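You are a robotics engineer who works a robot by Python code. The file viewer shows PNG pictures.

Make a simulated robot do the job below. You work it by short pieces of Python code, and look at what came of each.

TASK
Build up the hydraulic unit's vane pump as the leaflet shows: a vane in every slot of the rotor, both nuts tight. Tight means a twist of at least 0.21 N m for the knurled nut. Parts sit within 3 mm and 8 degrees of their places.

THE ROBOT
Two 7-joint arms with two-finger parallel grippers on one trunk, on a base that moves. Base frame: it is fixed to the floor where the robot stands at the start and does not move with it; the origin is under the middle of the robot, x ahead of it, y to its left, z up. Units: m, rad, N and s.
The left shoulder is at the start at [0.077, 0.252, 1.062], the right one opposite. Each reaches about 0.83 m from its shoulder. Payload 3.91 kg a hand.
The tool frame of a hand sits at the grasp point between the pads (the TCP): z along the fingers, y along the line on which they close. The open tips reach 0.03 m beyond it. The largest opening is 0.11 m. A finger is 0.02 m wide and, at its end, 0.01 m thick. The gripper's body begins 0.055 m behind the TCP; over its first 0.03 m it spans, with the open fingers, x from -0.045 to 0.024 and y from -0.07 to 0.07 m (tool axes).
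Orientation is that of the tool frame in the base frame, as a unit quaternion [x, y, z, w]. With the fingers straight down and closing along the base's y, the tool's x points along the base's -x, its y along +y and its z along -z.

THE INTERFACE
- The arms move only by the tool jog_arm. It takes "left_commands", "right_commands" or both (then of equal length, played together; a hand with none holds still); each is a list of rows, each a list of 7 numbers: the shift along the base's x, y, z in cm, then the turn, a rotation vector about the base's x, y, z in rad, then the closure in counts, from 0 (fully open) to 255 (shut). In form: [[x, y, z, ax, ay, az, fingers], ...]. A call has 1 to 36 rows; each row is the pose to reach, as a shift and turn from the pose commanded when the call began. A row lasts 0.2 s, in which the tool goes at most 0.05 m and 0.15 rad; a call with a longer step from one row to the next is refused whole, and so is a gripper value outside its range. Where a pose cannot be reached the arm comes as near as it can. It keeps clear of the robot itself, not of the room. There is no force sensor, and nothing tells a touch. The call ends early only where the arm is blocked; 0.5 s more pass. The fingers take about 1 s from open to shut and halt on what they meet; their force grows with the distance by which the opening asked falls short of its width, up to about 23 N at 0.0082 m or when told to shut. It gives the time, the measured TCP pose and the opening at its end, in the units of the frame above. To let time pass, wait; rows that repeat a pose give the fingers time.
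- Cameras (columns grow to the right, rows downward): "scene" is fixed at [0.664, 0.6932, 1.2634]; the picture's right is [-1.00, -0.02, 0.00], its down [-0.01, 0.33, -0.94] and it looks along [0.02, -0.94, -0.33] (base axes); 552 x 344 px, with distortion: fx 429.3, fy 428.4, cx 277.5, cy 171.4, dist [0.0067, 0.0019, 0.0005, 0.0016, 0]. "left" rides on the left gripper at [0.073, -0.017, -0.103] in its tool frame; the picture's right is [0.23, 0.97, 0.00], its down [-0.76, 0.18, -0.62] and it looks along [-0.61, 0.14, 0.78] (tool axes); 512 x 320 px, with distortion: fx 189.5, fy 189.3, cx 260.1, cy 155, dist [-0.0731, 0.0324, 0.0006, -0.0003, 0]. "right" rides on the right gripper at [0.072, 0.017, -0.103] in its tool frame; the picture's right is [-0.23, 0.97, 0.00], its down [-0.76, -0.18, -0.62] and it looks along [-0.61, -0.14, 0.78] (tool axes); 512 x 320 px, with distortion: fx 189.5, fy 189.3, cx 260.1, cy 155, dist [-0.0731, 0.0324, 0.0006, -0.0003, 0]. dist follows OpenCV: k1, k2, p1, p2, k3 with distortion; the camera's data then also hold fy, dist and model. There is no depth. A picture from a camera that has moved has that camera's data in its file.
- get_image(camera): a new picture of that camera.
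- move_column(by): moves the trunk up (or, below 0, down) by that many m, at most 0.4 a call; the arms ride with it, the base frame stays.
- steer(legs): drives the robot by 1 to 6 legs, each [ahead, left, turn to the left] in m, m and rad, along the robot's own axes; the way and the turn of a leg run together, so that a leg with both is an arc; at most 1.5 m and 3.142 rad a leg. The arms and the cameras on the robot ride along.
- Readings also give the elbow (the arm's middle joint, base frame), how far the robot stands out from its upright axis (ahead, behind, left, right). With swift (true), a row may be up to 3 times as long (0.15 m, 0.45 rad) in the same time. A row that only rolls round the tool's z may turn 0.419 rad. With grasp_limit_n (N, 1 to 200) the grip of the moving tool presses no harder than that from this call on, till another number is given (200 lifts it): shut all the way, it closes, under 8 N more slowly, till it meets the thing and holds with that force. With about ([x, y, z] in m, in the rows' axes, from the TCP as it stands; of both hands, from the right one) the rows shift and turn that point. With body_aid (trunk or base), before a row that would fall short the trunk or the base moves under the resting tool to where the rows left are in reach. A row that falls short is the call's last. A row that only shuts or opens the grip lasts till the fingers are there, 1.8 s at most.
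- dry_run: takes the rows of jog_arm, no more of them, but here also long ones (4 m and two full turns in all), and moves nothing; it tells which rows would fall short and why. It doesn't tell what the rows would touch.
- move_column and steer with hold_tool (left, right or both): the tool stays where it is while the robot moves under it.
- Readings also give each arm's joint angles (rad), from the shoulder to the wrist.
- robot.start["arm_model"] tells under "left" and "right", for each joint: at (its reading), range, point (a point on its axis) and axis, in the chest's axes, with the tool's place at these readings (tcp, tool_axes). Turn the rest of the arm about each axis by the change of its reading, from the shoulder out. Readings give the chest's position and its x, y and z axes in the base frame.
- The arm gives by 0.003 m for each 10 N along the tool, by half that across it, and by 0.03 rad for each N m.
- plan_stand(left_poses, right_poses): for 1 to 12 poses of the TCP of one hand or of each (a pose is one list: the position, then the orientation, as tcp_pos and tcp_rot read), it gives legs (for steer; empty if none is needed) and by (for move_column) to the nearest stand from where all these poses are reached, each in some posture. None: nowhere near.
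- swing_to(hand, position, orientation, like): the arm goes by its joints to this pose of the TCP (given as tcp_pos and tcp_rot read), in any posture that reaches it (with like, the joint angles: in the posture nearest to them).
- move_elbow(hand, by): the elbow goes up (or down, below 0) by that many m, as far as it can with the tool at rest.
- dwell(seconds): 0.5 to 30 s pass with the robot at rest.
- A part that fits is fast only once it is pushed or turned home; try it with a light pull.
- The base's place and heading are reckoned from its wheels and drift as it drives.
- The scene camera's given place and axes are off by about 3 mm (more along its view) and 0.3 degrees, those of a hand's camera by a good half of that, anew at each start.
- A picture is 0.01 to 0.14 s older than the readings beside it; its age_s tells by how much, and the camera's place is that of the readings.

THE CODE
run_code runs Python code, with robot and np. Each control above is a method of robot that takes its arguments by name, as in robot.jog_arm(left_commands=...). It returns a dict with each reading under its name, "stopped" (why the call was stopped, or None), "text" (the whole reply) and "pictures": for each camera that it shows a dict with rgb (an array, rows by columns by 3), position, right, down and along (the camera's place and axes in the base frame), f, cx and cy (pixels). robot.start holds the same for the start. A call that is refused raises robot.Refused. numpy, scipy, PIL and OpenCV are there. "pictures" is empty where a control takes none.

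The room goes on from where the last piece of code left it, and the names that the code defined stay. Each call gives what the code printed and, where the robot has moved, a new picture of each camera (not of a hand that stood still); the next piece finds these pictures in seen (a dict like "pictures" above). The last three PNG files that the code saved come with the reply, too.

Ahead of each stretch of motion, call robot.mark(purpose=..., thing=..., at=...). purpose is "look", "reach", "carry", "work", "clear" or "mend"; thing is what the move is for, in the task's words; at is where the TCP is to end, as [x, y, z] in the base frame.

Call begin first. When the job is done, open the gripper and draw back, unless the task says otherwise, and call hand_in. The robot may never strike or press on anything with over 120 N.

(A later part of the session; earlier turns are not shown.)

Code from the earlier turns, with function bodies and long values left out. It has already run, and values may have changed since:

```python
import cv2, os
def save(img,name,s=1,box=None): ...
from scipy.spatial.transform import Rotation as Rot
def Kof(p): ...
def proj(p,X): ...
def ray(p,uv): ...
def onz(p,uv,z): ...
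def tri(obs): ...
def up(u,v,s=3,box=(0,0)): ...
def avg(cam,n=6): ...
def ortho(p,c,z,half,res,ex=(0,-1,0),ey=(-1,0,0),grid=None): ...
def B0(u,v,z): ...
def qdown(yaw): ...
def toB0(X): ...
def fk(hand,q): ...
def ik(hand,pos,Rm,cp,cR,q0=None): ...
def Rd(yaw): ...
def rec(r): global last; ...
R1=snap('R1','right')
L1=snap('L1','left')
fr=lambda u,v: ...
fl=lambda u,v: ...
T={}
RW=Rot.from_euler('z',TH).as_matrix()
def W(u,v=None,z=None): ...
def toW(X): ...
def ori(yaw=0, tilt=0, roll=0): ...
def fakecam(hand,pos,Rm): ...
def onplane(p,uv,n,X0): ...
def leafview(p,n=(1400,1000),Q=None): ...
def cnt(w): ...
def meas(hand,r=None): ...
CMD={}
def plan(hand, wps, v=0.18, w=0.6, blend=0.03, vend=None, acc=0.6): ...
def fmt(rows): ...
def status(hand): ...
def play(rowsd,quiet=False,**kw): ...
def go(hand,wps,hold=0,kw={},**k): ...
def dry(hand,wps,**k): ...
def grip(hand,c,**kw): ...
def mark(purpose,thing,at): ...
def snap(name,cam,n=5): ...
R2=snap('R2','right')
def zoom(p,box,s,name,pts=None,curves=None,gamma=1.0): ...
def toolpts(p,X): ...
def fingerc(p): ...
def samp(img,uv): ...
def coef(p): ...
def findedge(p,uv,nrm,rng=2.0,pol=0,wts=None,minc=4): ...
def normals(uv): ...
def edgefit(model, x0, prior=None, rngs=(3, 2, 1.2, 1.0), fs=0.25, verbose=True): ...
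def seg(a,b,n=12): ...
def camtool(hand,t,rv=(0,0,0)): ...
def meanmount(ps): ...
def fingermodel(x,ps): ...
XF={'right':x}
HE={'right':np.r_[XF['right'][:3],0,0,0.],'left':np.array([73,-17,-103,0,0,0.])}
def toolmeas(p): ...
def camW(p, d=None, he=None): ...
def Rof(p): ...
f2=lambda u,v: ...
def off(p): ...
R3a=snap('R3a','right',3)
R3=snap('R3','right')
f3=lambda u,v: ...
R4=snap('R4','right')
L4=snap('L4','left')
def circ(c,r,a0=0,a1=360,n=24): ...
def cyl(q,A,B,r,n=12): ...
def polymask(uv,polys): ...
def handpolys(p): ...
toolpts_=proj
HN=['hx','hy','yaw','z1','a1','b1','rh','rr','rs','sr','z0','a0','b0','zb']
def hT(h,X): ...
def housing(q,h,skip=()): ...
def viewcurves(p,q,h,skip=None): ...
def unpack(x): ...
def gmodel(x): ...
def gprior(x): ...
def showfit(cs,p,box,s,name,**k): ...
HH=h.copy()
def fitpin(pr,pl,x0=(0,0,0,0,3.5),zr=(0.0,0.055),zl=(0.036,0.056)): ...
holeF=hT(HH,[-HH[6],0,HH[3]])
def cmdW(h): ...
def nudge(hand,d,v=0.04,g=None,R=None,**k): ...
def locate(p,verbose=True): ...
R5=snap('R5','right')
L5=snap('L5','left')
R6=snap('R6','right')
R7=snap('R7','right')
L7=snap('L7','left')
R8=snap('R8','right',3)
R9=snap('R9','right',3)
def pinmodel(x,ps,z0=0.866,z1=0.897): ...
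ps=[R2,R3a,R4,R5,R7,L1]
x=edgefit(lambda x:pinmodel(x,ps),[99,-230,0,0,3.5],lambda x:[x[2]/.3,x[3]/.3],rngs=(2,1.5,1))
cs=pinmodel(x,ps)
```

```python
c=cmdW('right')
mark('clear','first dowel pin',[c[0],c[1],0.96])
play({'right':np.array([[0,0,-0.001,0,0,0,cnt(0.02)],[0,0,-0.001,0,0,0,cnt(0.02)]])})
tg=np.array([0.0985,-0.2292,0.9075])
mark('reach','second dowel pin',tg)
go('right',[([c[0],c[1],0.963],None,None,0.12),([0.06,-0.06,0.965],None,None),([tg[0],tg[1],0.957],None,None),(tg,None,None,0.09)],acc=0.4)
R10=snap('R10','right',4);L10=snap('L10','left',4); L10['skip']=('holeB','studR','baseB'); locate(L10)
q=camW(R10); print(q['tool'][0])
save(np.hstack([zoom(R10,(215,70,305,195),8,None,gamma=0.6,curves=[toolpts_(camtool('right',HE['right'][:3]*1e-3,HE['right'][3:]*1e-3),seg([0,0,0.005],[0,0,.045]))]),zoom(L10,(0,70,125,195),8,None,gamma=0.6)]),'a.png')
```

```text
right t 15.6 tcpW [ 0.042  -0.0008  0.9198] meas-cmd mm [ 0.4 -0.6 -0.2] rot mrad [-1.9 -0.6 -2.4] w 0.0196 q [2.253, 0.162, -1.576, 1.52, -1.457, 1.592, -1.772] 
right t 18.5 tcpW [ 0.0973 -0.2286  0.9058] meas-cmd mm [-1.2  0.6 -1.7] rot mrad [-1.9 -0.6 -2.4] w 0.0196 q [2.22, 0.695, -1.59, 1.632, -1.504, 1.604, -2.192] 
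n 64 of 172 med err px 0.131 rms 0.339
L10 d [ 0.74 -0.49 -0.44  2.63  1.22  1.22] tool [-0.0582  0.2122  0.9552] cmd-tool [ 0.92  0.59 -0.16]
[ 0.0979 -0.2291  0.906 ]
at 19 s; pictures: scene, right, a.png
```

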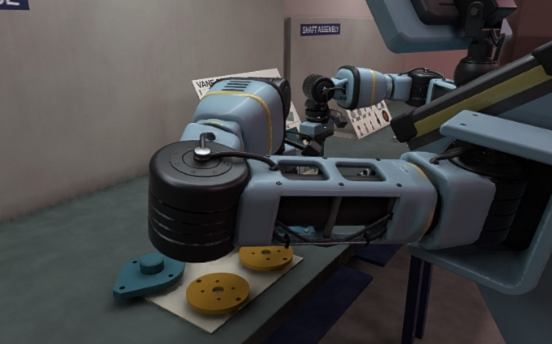

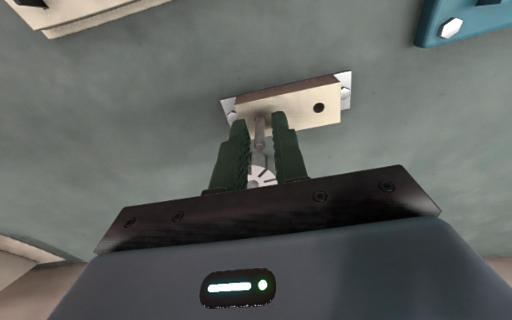

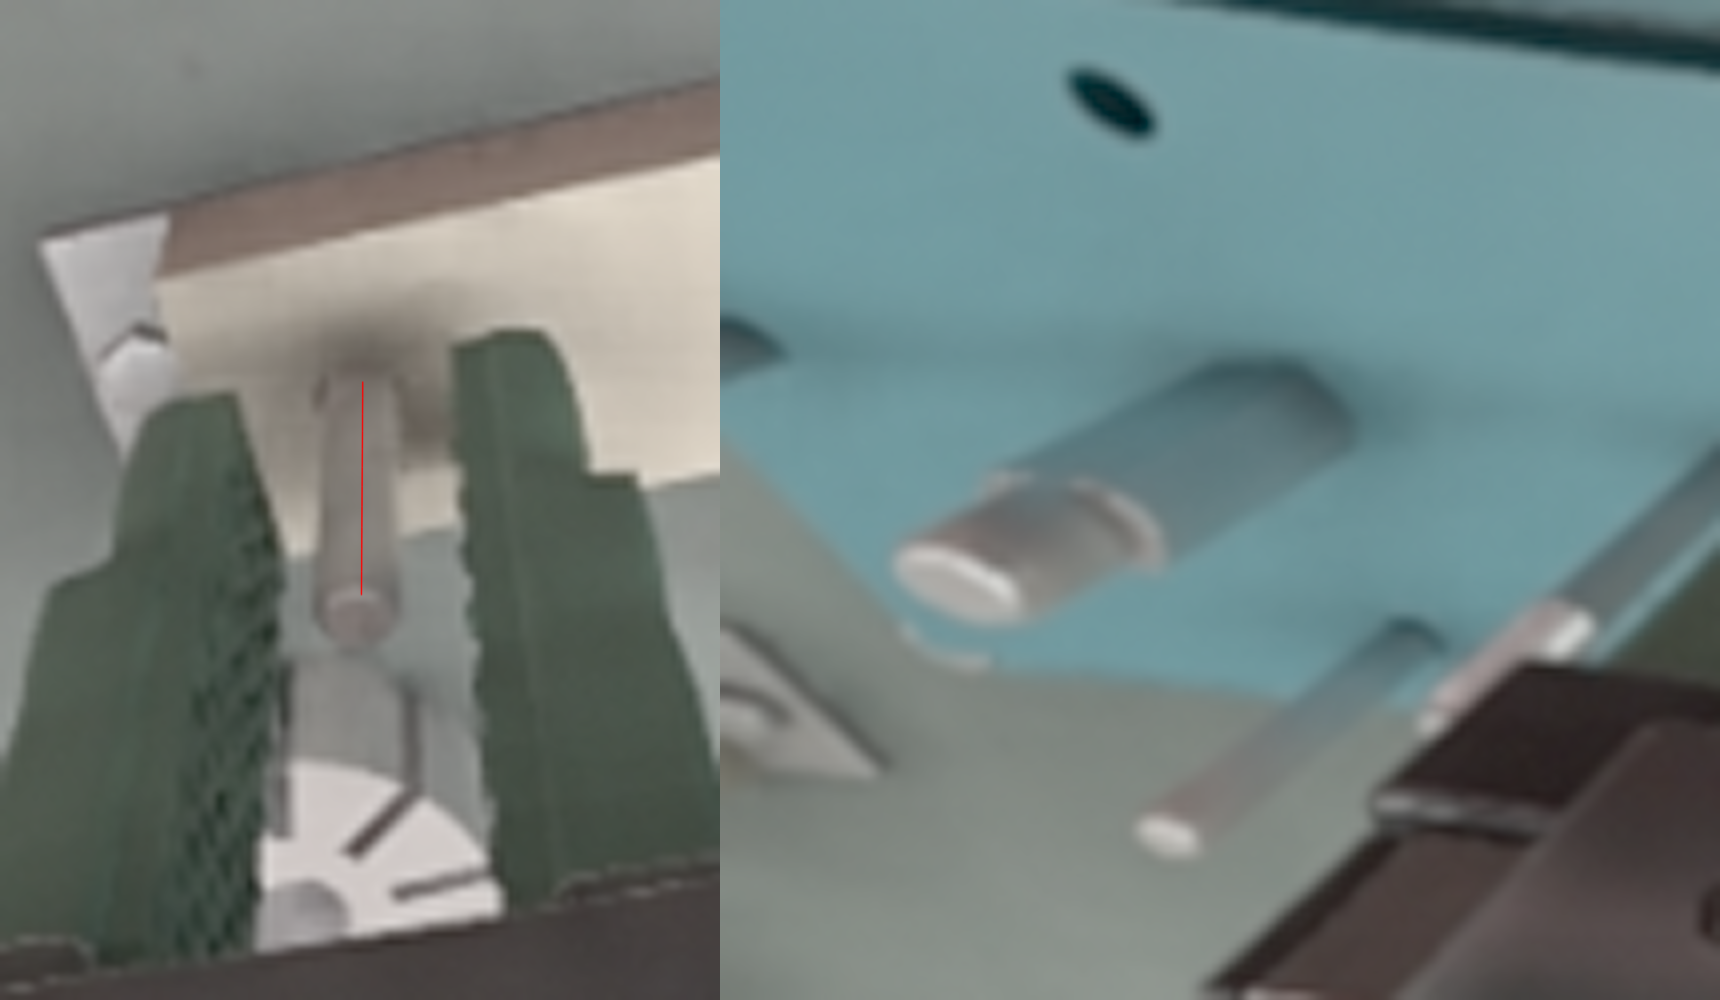

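```python
grip('right',255)
c=cmdW('right')
tg=np.array([holeF[0]+0.0008,holeF[1],0.937])
mark('carry','second dowel pin',tg)
go('right',[([c[0],c[1],0.925],None,None,0.06),([c[0],c[1],0.958],None,None,0.12),([-0.048,-0.11,0.96],None,None),([tg[0],tg[1]-0.005,0.955],None,None),(tg,None,None,0.06)],acc=0.4)
R11=snap('R11','right');L11=snap('L11','left'); R11['skip']=('holeB','holeF'); L11['skip']=L5['skip']+('holeF',)
locate(R11);locate(L11)
x,ax,m=fitpin(R11,L11)
for z in (0.007,0.03,0.06,0.065): print(z,(ax(x,z)-holeF)*1000)
cs=m(x); save(np.hstack([showfit(cs,R11,(240,85,280,160),12,None,gamma=.6),showfit(cs,L11,(0,60,75,135),12,None,gamma=.6)]),'a.png')
```

```text
right t 19.1 tcpW [ 0.0973 -0.2286  0.906 ] meas-cmd mm [-1.2  0.6 -1.5] rot mrad [-1.9 -0.6 -2.4] w 0.007 q [2.22, 0.695, -1.59, 1.632, -1.504, 1.604, -2.192] 
right t 22.6 tcpW [-0.0425  0.0004  0.9356] meas-cmd mm [ 0.   0.9 -1.4] rot mrad [-1.9 -0.6 -2.4] w 0.007 q [2.293, 0.204, -1.564, 1.824, -1.407, 1.571, -1.51] 
n 162 of 234 med err px 0.135 rms 0.325
R11 d [-0.18 -0.19 -0.34  1.48  1.39  0.24] tool [-0.0426  0.      0.9355] cmd-tool [ 0.05 -0.53  1.47]
n 28 of 78 med err px 0.058 rms 0.094
L11 d [ 0.45  0.34 -0.05  0.56 -0.33 -0.05] tool [-0.0585  0.2131  0.9552] cmd-tool [ 1.21 -0.28 -0.24]
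n 51 of 68 med err px 0.104 rms 0.278
pin in tool [ -0.3074   0.0553 -10.7222   0.5255   3.791   11.6473] [0.1061 0.0799 5.5886 3.8626 0.0253 0.3446]
0.007 [ 0.8124  0.5663 59.222 ]
0.03 [ 1.0638  0.5677 36.222 ]
0.06 [1.3918 0.5695 6.2221]
0.065 [1.4464 0.5698 1.2221]
at 23 s; pictures: scene, right, a.png
```

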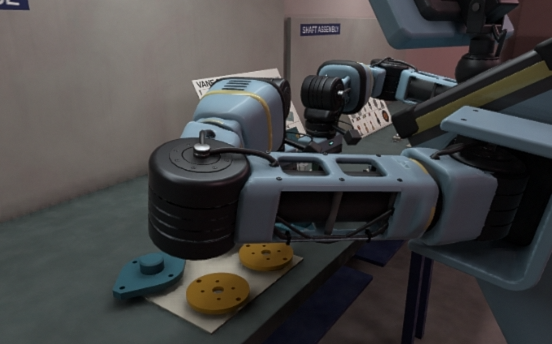

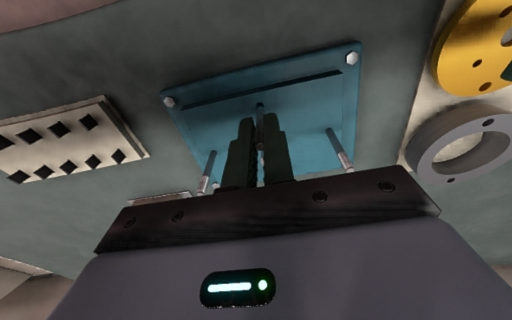

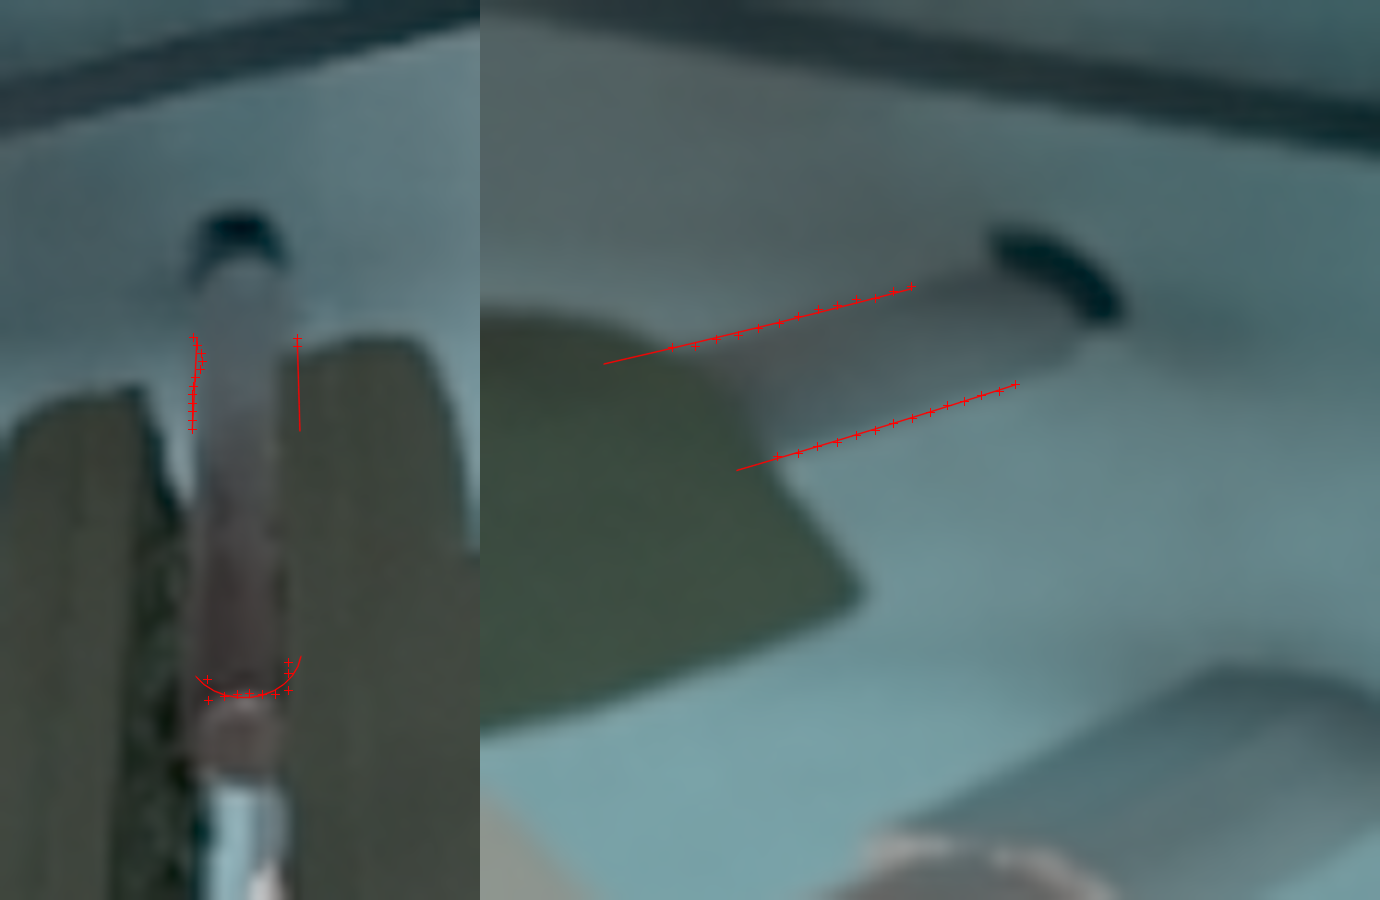

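```python
def holearc(p,c,a0,a1,d): return proj(camW(p),circ(c+[d[0]*1e-3,d[1]*1e-3,0],HH[7]*1e-3,a0,a1,14))
d=edgefit(lambda d:[(R11,holearc(R11,holeF,105,255,d),{}),(L11,holearc(L11,holeF,40,190,d),{})],[0,0],rngs=(1.5,1,1));print('hole offset',d)
qr=camW(R11);ql=camW(L11)
save(np.hstack([zoom(R11,(245,90,275,125),24,None,gamma=.6,curves=[holearc(R11,holeF,0,359,[0,0]),proj(qr,circ(ax(x,0.061),.0035,0,359))]+cyl(qr,ax(x,.03),ax(x,.061),.0037)),zoom(L11,(25,68,60,103),24,None,gamma=.6,curves=[holearc(L11,holeF,0,359,[0,0]),proj(ql,circ(ax(x,0.061),.0035,0,359))])]),'a.png')
save(np.hstack([zoom(R11,(245,90,275,125),24,None,gamma=.6),zoom(L11,(25,68,60,103),24,None,gamma=.6)]),'b.png')
```

```text
n 28 of 28 med err px 0.182 rms 0.354
hole offset [-0.1988 -0.3757]
at 23 s; pictures: a.png, b.png
```

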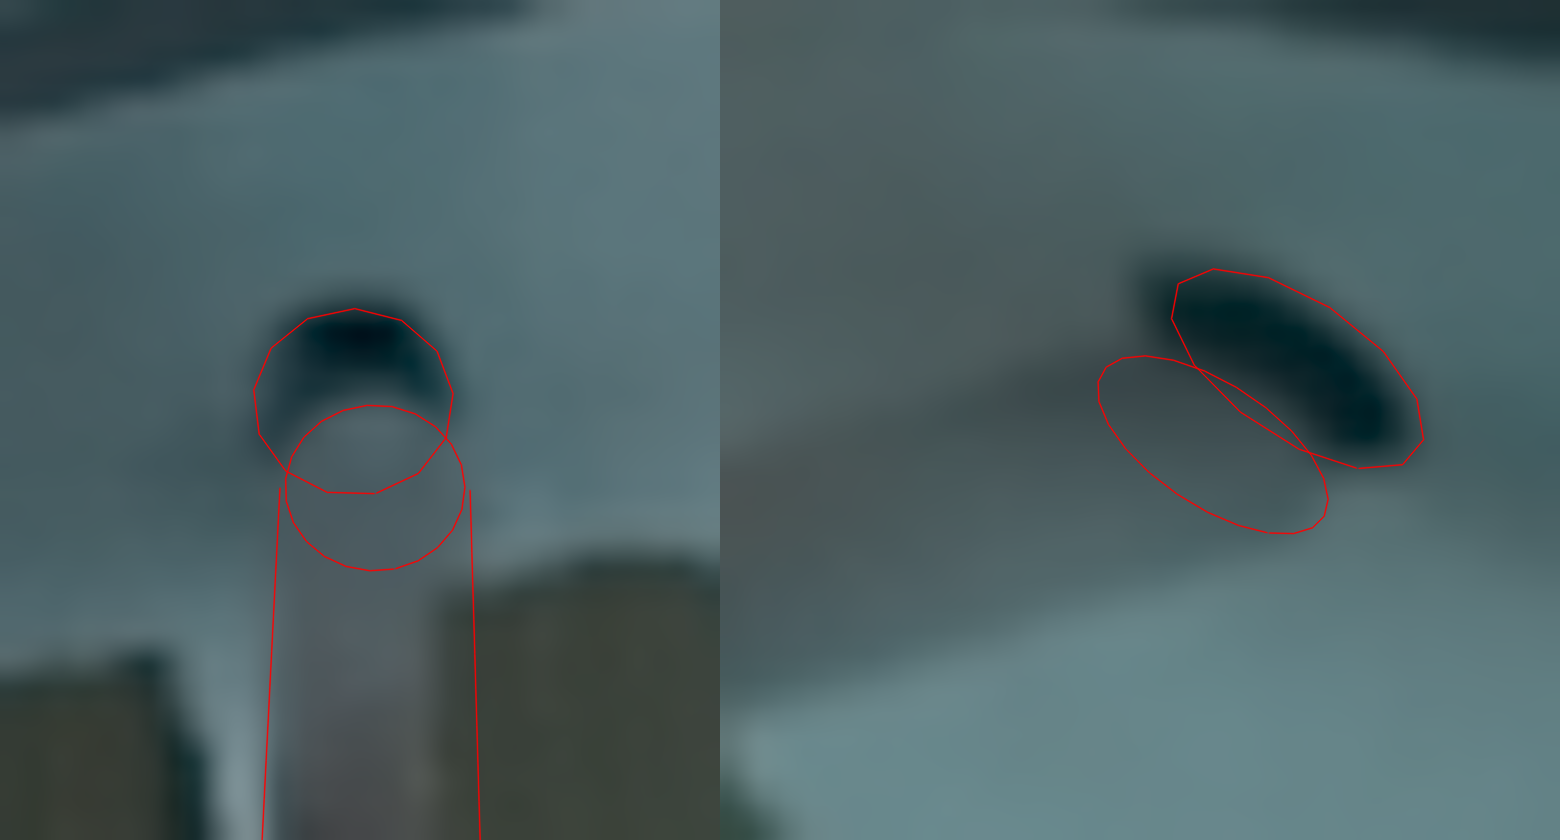

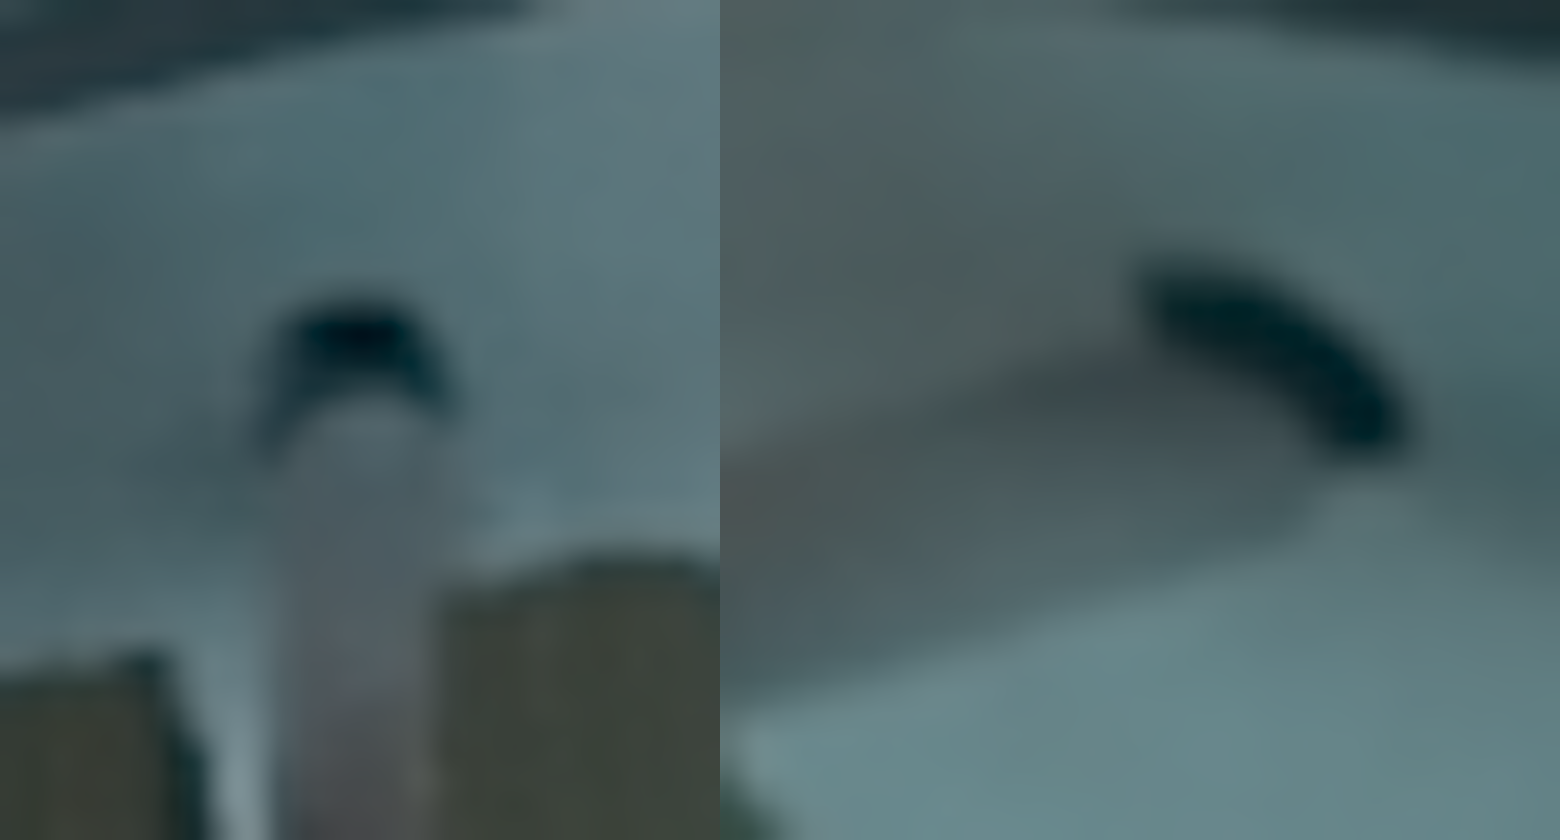

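```python
def feed(hand,dxy,dzs,g=None,**k):
    g=CMD[hand][2] if g is None else g
    return play({hand:np.array([np.r_[RW@np.array([dxy[0],dxy[1],dz])*1e-3,0,0,0,g] for dz in dzs])},**k)
mark('work','second dowel pin',cmdW('right')+[-0.0015,-0.0005,-0.018])
feed('right',[-1.5,-0.5],[-1,-2.5,-4,-6,-9])
R12=snap('R12','right',3);R12['skip']=('holeB','holeF'); locate(R12)
L12=snap('L12','left',3)
save(np.hstack([zoom(R12,(240,85,280,160),12,None,gamma=.6),zoom(L12,(0,50,75,125),12,None,gamma=.6)]),'b.png')
```

```text
right t 23.9 tcpW [-0.0445 -0.0012  0.9271] meas-cmd mm [-0.4 -0.2 -0.9] rot mrad [-1.9 -0.6 -2.4] w 0.007 q [2.279, 0.206, -1.574, 1.836, -1.422, 1.559, -1.501] 
n 136 of 234 med err px 0.115 rms 0.28
R12 d [ 0.33 -0.7  -0.68  2.8   0.71 -0.15] tool [-0.0444 -0.0008  0.927 ] cmd-tool [ 0.38 -0.18  1.03]
at 24 s; pictures: scene, right, b.png
```

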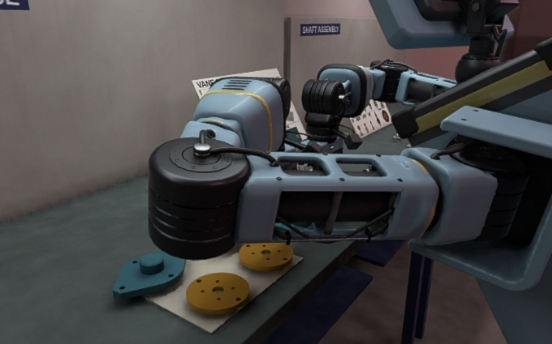

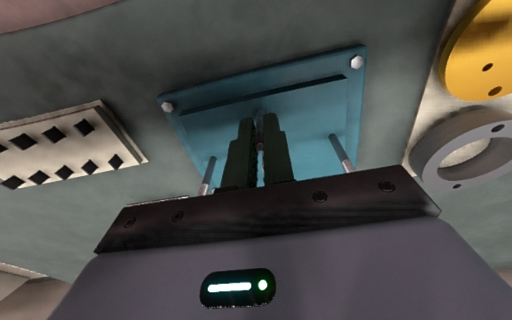

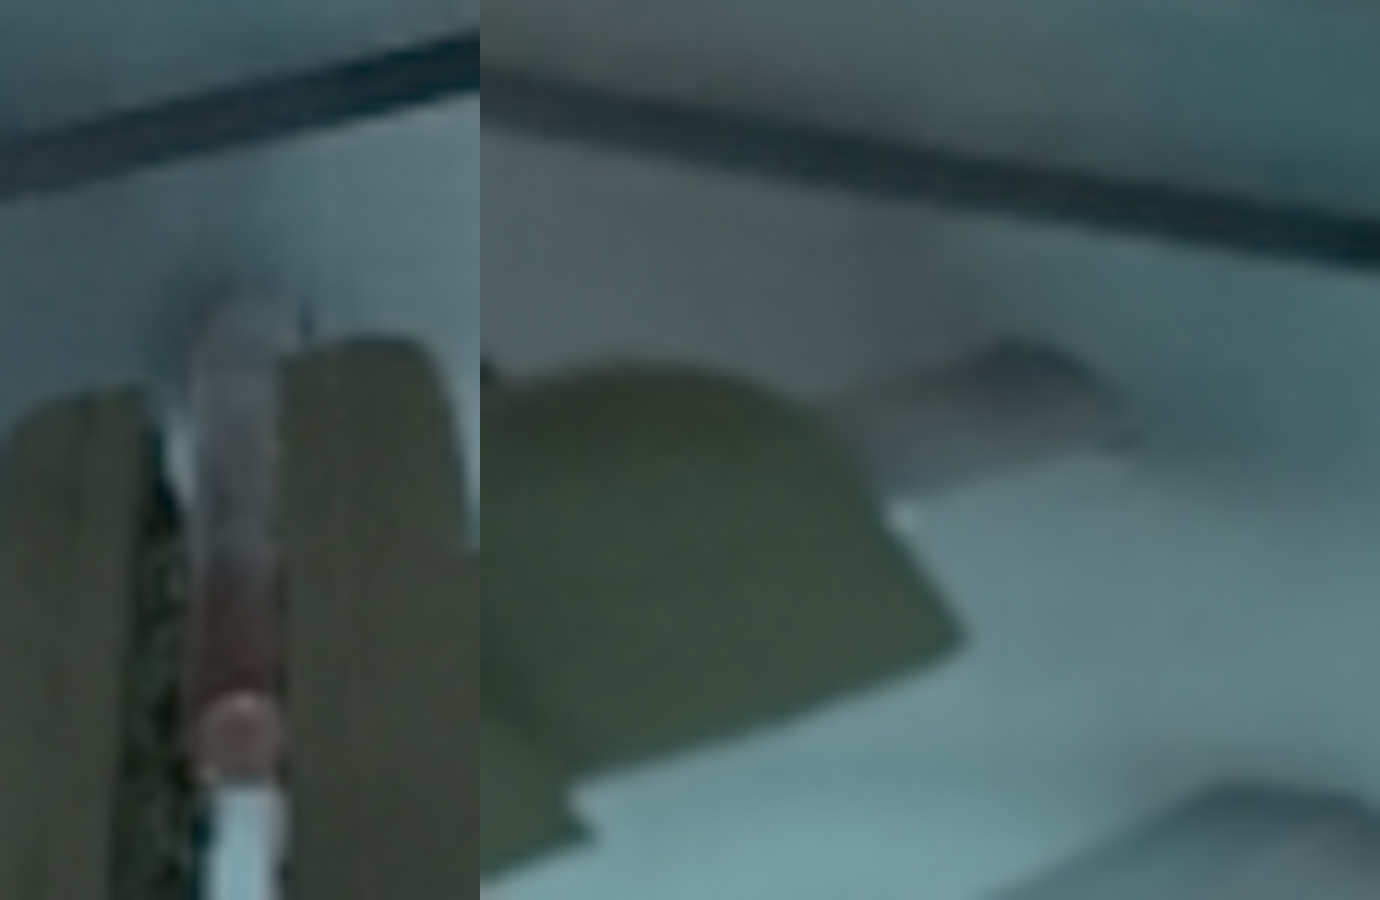

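```python
nudge('right',[0,0,-13],v=0.025)
R13=snap('R13','right',3);R13['skip']=('holeB','holeF'); locate(R13)
def fm(x,ps,hand):
    out=[]
    for p in ps:
        q=camtool(hand,x[:3]*1e-3,HE[hand][3:]*1e-3); hw=x[3]*1e-3; w=p['w']/2+x[4]*1e-3
        for s in(-1,1):
            out.append((p,proj(q,seg([hw,s*(w+.001),.03],[hw,s*(w+.005),.03],8)),{}))
            if abs(s*w-q['position'][1])>0.015 :
                out.append((p,proj(q,seg([hw-.002,s*w,.03],[-hw+.002,s*w,.03],12)),{}))
                out.append((p,proj(q,seg([-hw,s*w,.027],[-hw,s*w,0.0],20)),{}))
    return out
x=edgefit(lambda x:fm(x,[R1,R2],'right'),XF['right'],rngs=(2,1.2));print(x,HE['right']); XF['right']=x
x=edgefit(lambda x:fm(x,[L1,L4],'left'),np.r_[HE['left'][:3],XF['right'][3:]],lambda x:[(x[3]-XF['right'][3])/.1,(x[4]-XF['right'][4])/.1],rngs=(3,2,1.2));print(x,edgefit.sd,HE['left']); XF['left']=x
def platecurves(p,q,c,Rm,R,rr=4.2,rc=9.,occ=True,rim=True):
    f=lambda X:proj(q,c+X@Rm.T*1e-3); out=[]
    cs=[('hF',circ([-42,0,0],rr,n=16)),('hB',circ([42,0,0],rr,n=16)),('hC',circ([0,0,0],rc,n=24))]
    if rim: cs.append(('rim',circ([0,0,0],R,n=72)))
    for n,X in cs:
        uv=f(X); key=(n,round(float(c[1]),1))
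        if 'pm' not in p: p['pm']={}
        if key not in p['pm']:
            mk=polymask(uv,handpolys(p)+p.get('occ',[]))
            if n=='rim': mk&=((c+X@Rm.T*1e-3-q['position'])*(X@Rm.T)).sum(1)>-0.1
            p['pm'][key]=mk
        out.append((p,uv,{'mask':p['pm'][key],'name':n}))
    return out
def Rz(a): return Rot.from_euler('z',a).as_matrix()
PL={}
for nm,c0,ps in (('p1',T['p1'],[L1,L4,L11]),('p2',T['p2'],[L1,L4,L11])):
    m=lambda x:sum([platecurves(p,camW(p),x[:3]*1e-3,Rz(x[3]*1e-3),x[4],x[5],x[6]) for p in ps],[])
    x=edgefit(m,np.r_[c0*1e3+[-1,0,0],0,49,4.2,9],rngs=(3,2,1.2,1));print(nm,x,edgefit.sd); PL[nm]=x
    if nm=='p1': showfit(m(x),L4,(200,30,320,150),10,'a.png')
zoom(R11,(400,0,512,190),6,'b.png',gamma=.6)
```

```text
right t 24.9 tcpW [-0.0447 -0.001   0.9197] meas-cmd mm [-0.7 -0.   4.7] rot mrad [-1.3 -2.5 -2.4] w 0.007 q [2.264, 0.206, -1.587, 1.84, -1.443, 1.548, -1.499] 
n 134 of 234 med err px 0.123 rms 0.291
R13 d [ 0.38 -0.58 -1.51  1.77  1.09 -0.05] tool [-0.0442 -0.0009  0.9181] cmd-tool [ 0.11 -0.14 -3.05]
n 128 of 128 med err px 0.072 rms 0.139
[  73.8512   17.6653 -102.5886    9.6242    0.6391] [  74.1855   17.7741 -103.1178   -2.1229    0.1246    0.2352]
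n 157 of 160 med err px 0.08 rms 0.163
[  70.4006  -17.9537 -100.8537    9.6385    0.6366] [0.0623 0.0183 0.1178 0.0187 0.0467] [  69.9674  -18.9453 -101.8866    1.9404   -1.0481   -0.1727]
n 320 of 384 med err px 0.22 rms 0.363
p1 [-54.6928 211.052  861.7995   8.3903  50.2915   3.908    9.3983] [0.144  0.066  0.3902 2.5061 0.1146 0.0724 0.0927]
n 244 of 384 med err px 0.17 rms 0.389
p2 [-62.4857 349.7742 861.9939  -2.4087  50.2135   3.6662   9.0531] [0.1311 0.2996 0.3996 2.4455 0.1081 0.0764 0.0652]
at 25 s; pictures: scene, right, a.png, b.png
```

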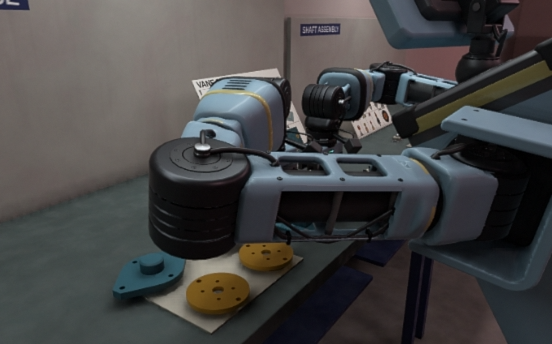

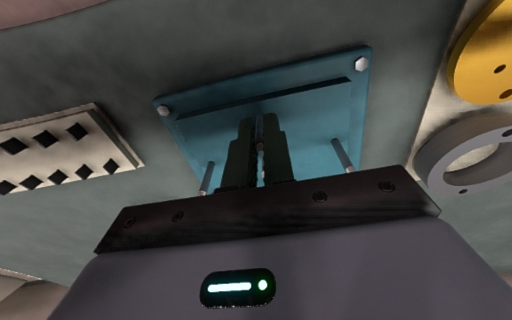

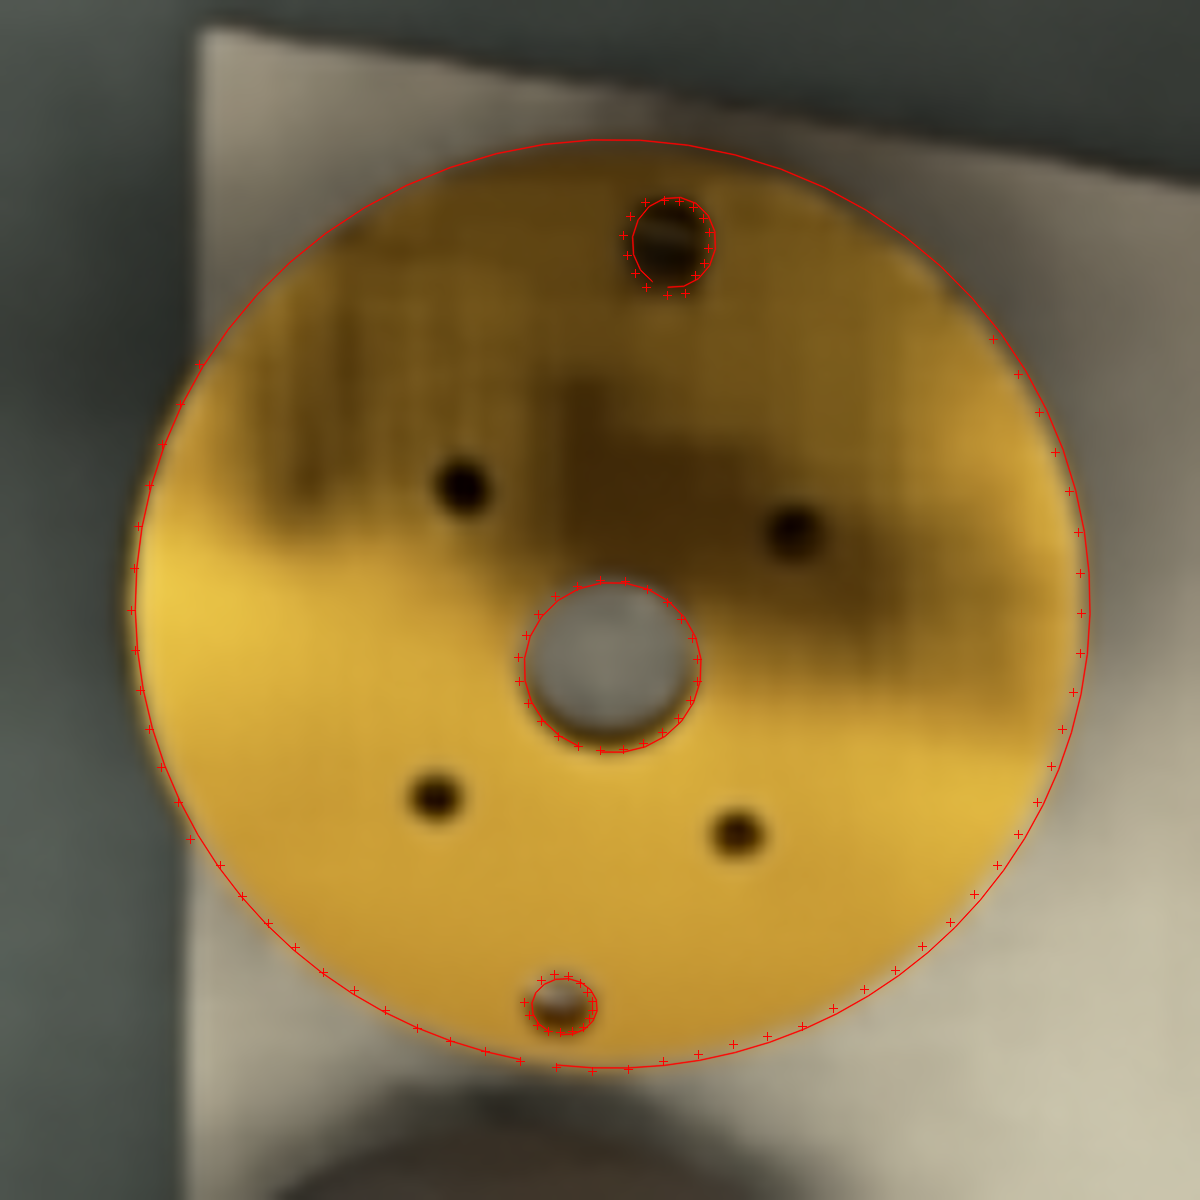

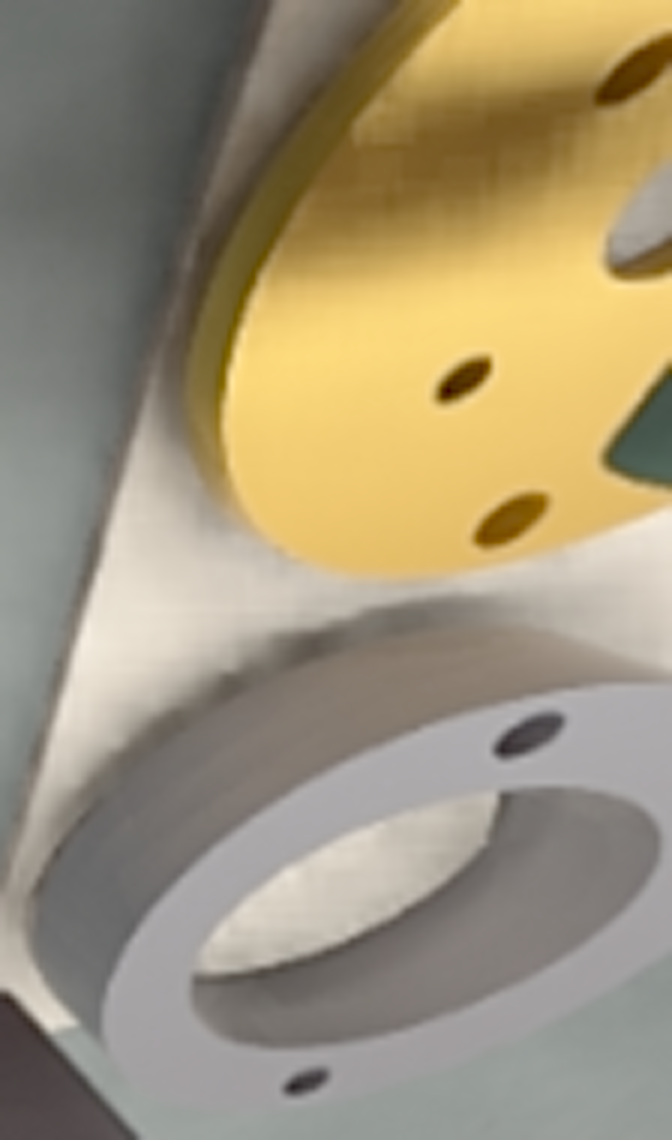

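```python
def ringcurves(p,q,c,Rm,R,a,b,ex=0,ey=0,rr=4.2):
    f=lambda X:proj(q,c+X@Rm.T*1e-3); out=[]
    cs=[('hF',circ([-42,0,0],rr,n=16)),('hB',circ([42,0,0],rr,n=16)),('bore',circ([0,0,0],1,n=48)*[a,b,0]+[ex,ey,0]),('rim',circ([0,0,0],R,n=72))]
    for n,X in cs:
        uv=f(X); key=('ring',n)
        if 'pm' not in p: p['pm']={}
        if key not in p['pm']: p['pm'][key]=polymask(uv,handpolys(p)+p.get('occ',[]))
        out.append((p,uv,{'mask':p['pm'][key],'name':n}))
    return out
views=[R1,R2,R3a,R4,R7,R11,L1,L4,L10]
L10['skip']=('studR','baseB','holeB','baseR'); L10.pop('hm',None)
NP=26+7+4+9
def unpack(x): return x[:14],{'right':x[14:20],'left':x[20:26]},x[NP:].reshape(-1,6)
def gmodel(x):
    h,he,D=unpack(x); out=[]; a=x[26:33]; b=x[33:37]; r=x[37:46]
    for p,d in zip(views,D):
        q=camW(p,d,he[p['cam']]); out+=viewcurves(p,q,h)
        if p['name'] in('R1','R11','L1','L4','L10'): out+=platecurves(p,q,a[:3]*1e-3,Rz(a[3]*1e-3),a[4],a[5],a[6])
        if p['cam']=='left': out+=platecurves(p,q,b[:3]*1e-3,Rz(b[3]*1e-3),a[4],a[5],a[6])
        if p['name'] in('R1','R4','R7','R11','L1','L4'): out+=ringcurves(p,q,r[:3]*1e-3,Rz(r[3]*1e-3),*r[4:9],rr=a[5])
    return out
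HEP={'right':(np.r_[XF['right'][:3],0,0,0],np.array([.4,.3,.5,3,3,3])),'left':(np.r_[XF['left'][:3],0,0,0],np.array([.4,.3,.5,3,3,3]))}
rc=(T['ringF']+T['ringB'])/2*1e3
x0=np.r_[HH,HE['right'],HE['left'],[-56,211,864,5,50,4.1,9.2],[-64,349,864,0],[rc[0]-1,rc[1]-1,880,-8,50,29,34,0,0],np.concatenate([p.get('d',np.zeros(6)) for p in views])]
import time; t0=time.time()
x=edgefit(gmodel,x0,gprior,rngs=(3,2,1.5,1.0)); h,he,D=unpack(x); print(time.time()-t0)
print(dict(zip(HN,h.round(2).tolist()))); print(he); print(D.round(2)); print(x[26:33],x[33:37],x[37:46]); print(edgefit.sd[:NP].round(2))
cs=gmodel(x); showfit(cs,R11,(400,0,512,190),6,'a.png',gamma=.7); showfit(cs,L1,(235,40,400,170),8,'b.png',gamma=.7); showfit(cs,R4,(400,0,512,140),8,'c.png')
```

```text
n 2284 of 3880 med err px 0.119 rms 0.248
143.24417877197266
{'hx': -1.12, 'hy': -0.28, 'yaw': 1.59, 'z1': 868.39, 'a1': 56.06, 'b1': 77.64, 'rh': 41.92, 'rr': 4.01, 'rs': 64.07, 'sr': 3.69, 'z0': 854.02, 'a0': 71.97, 'b0': 97.43, 'zb': 842.0}
{'right': array([  74.0297,   17.897 , -102.3813,   -2.2308,   -0.5926,   -0.7539]), 'left': array([  70.2564,  -18.1455, -101.0652,    2.5618,    2.0324,   -1.1764])}
[[-0.1   0.04  0.41 -0.43  0.44 -0.66]
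 [ 0.3  -0.05  0.06 -0.06 -0.32  0.17]
 [ 0.06  0.1   0.13  0.13 -0.08  0.08]
 [ 0.2   0.08 -0.17 -1.51 -0.82 -0.07]
 [-0.46  0.28 -0.5  -0.75  0.47  0.49]
 [-0.17 -0.04 -0.06  1.86  0.15 -0.37]
 [-0.6  -0.68  0.09 -1.21  1.06 -0.09]
 [ 0.17  0.31  0.3   1.15 -0.25  0.31]
 [ 0.6  -0.04 -0.25  0.64 -1.09 -0.17]]
[-54.1771 211.7259 861.0583   9.2314  50.2128   3.9346   9.2923] [-61.9619 349.9544 861.6352   2.018 ] [ 61.0099 215.1544 877.0965 -12.328   49.9702  31.0246  34.8543   0.0053  -0.0011]
[0.25 0.22 0.9  0.3  0.04 0.06 0.05 0.02 0.05 0.01 0.38 0.1  0.13 7.04 0.24 0.19 0.27 0.58 0.62 0.9  0.24 0.19 0.27 0.66 0.79 0.94 0.28 0.23 0.31 1.25 0.04
 0.02 0.03 0.35 0.27 0.35 1.57 0.29 0.26 0.31 1.49 0.04 0.05 0.05 0.04 0.05]
at 25 s; pictures: a.png, b.png, c.png
```

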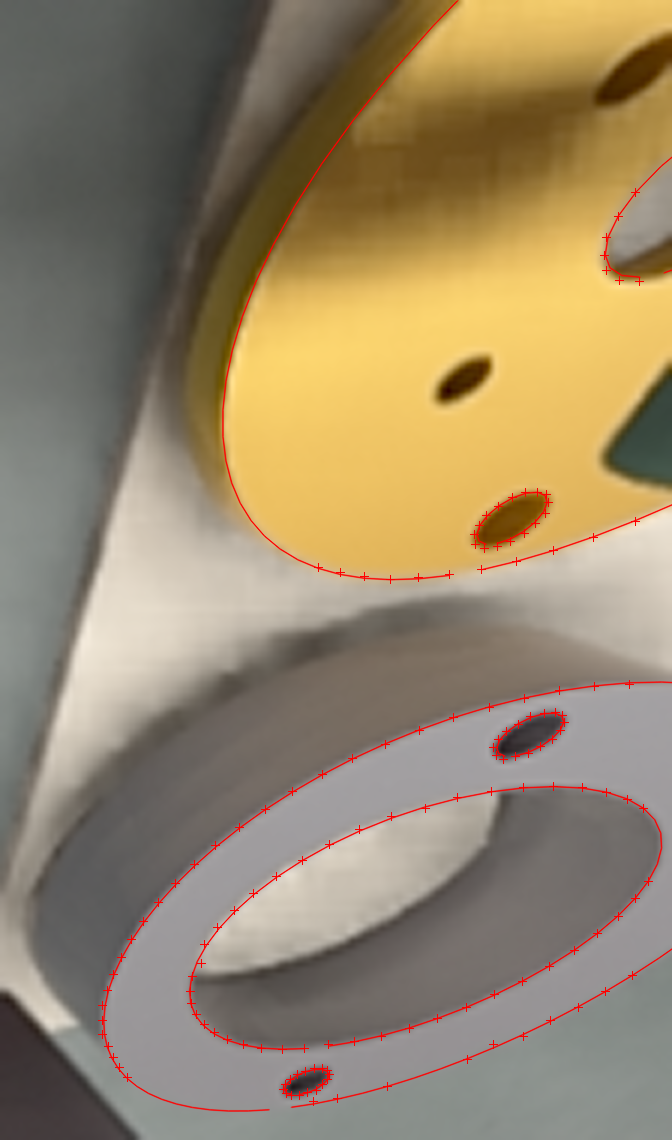

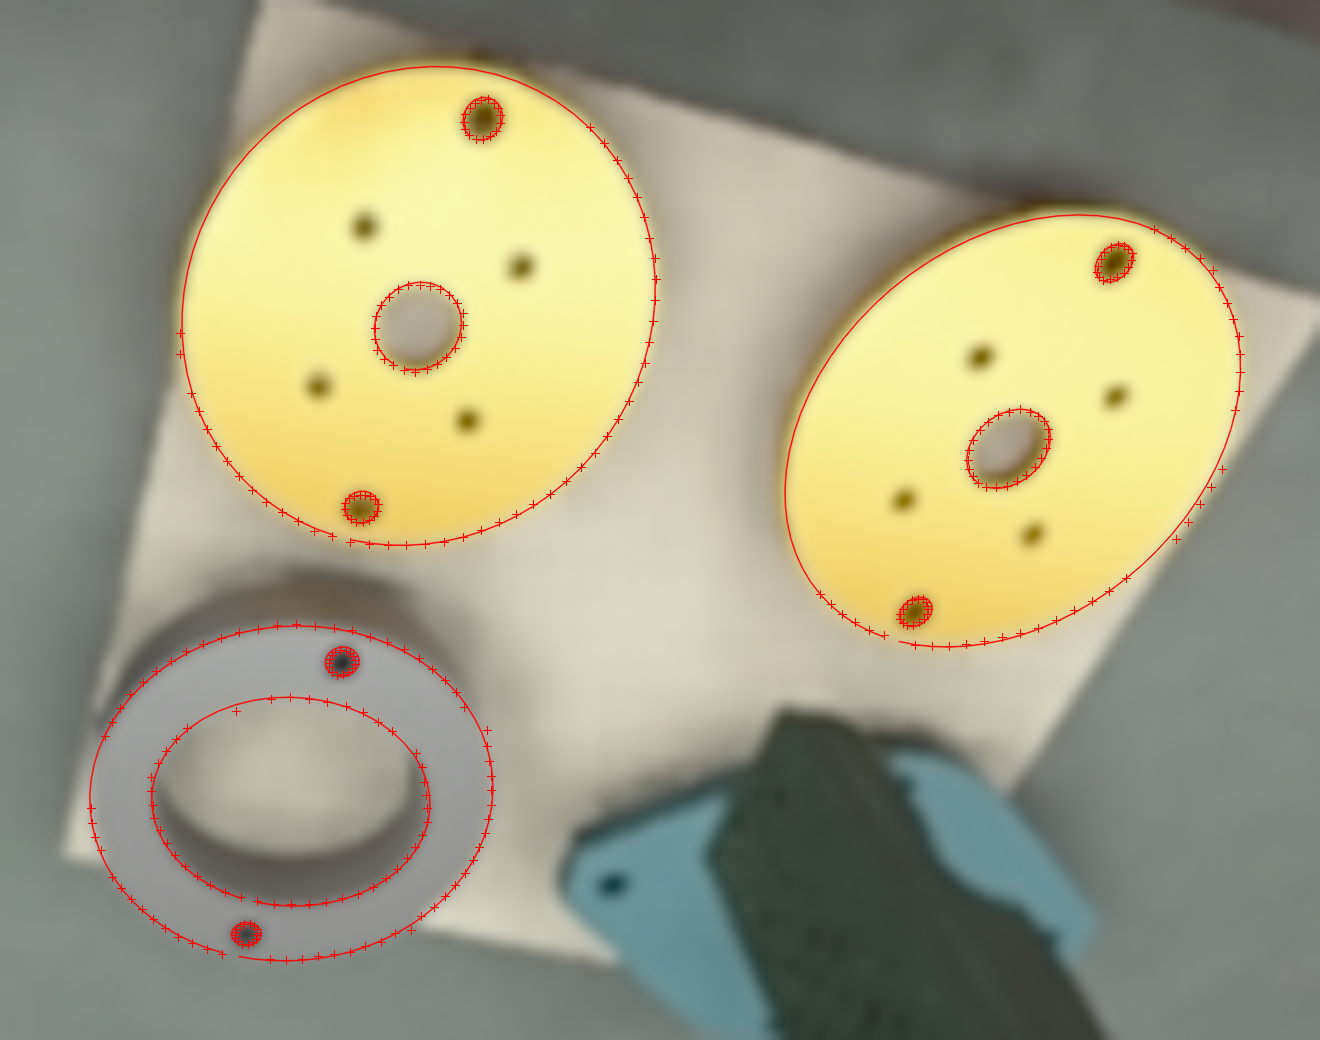

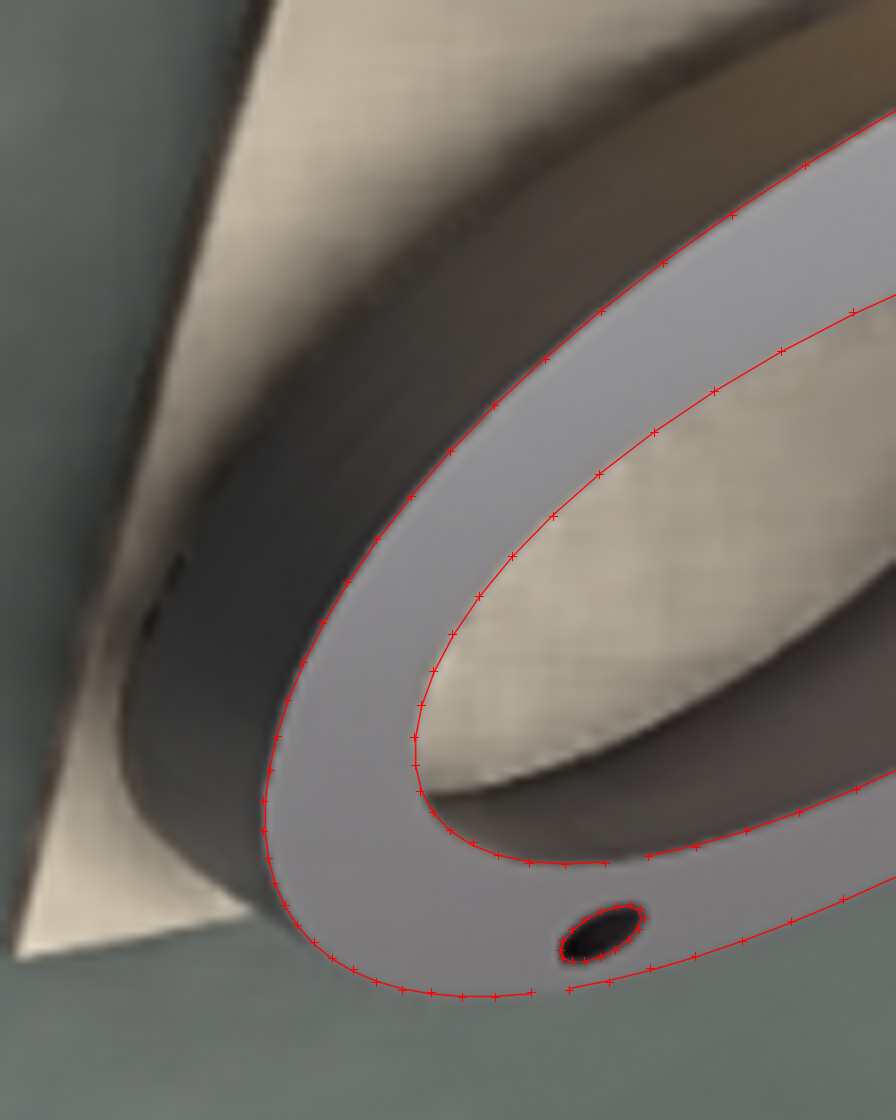

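```python
HH=h.copy(); HE.update({k:v.copy() for k,v in he.items()})
for p,d in zip(views,D): p['d']=d.copy()
P1=x[26:33].copy();P2=x[33:37].copy();RG=x[37:46].copy()
holeB=hT(HH,[HH[6],0,HH[3]]); holeF=hT(HH,[-HH[6],0,HH[3]])
for p in (R5,R6,R10,R12,R13): locate(p)
def top(p,c,z,half,res=0.0001,gamma=1.,q=None,curves=None,stretch=False):
    q=q or camW(p); n=int(2*half/res); a=(np.arange(n)-n/2+.5)*res; U,V_=np.meshgrid(a,a)
    X=np.stack([c[0]-V_,c[1]-U,np.full_like(U,z)],-1); uv=proj(q,X).astype(np.float32)
    im=cv2.remap(p['rgbf'],uv[...,0],uv[...,1],cv2.INTER_CUBIC); im=np.clip(im,0,255)/255
    if stretch: lo,hi=np.percentile(im,[.5,99.5]); im=np.clip((im-lo)/(hi-lo),0,1)
    im=(255*im**gamma).astype(np.uint8).copy()
    for cv in curves or []:
        pts=np.stack([(c[1]-cv[:,1])/res+n/2-.5,(c[0]-cv[:,0])/res+n/2-.5],1)
        cv2.polylines(im,[(pts*16).round().astype(np.int32)],False,(255,0,0),1,cv2.LINE_AA,4)
    return im
save(np.vstack([np.hstack([top(p,(0.175,-0.258),0.864,0.04,0.00016) for p in pp]) for pp in ((R1,R2,R3a),(R10,L1,R12))]),'a.png')
save(np.vstack([np.hstack([top(p,(-0.001,0),z,0.02,0.00008,stretch=True) for p in (R4,R6,L10)]) for z in (0.8684,0.9004)]),'b.png')
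ql=camW(R11)
zoom(R11,(420,0,512,130),9,'c.png',gamma=.6,curves=[proj(ql,circ(P1[:3]*1e-3-[0,0,t*1e-3],.05,0,359,100)) for t in(8,)]+[proj(ql,circ(RG[:3]*1e-3-[0,0,t*1e-3],.05,0,359,100)) for t in(24,)])
```

```text
n 142 of 234 med err px 0.108 rms 0.284
R5 d [-0.44 -0.13 -0.06 -1.   -0.23 -1.48] tool [ 0.0422 -0.0006  0.9332] cmd-tool [ 0.04 -0.03 -0.2 ]
n 142 of 234 med err px 0.129 rms 0.285
R6 d [ 0.29  0.07  0.57 -0.95 -0.45 -0.41] tool [ 0.0415 -0.0001  0.9241] cmd-tool [ 0.08 -0.07 -0.14]
n 8 of 242 med err px 0.309 rms 0.35
R10 d [-1.08 -0.01 -0.3  -0.45  0.35  1.57] tool [ 0.0969 -0.2291  0.9056] cmd-tool [ 1.65 -0.05  1.85]
n 135 of 234 med err px 0.116 rms 0.272
R12 d [ 0.4  -0.54 -0.53  2.68  0.38 -0.25] tool [-0.0443 -0.0007  0.9271] cmd-tool [ 0.3  -0.33  0.89]
n 134 of 234 med err px 0.129 rms 0.283
R13 d [ 0.47 -0.43 -1.41  1.83  0.89 -0.17] tool [-0.0441 -0.0007  0.9182] cmd-tool [ 0.03 -0.3  -3.16]
at 25 s; pictures: a.png, b.png, c.png
```

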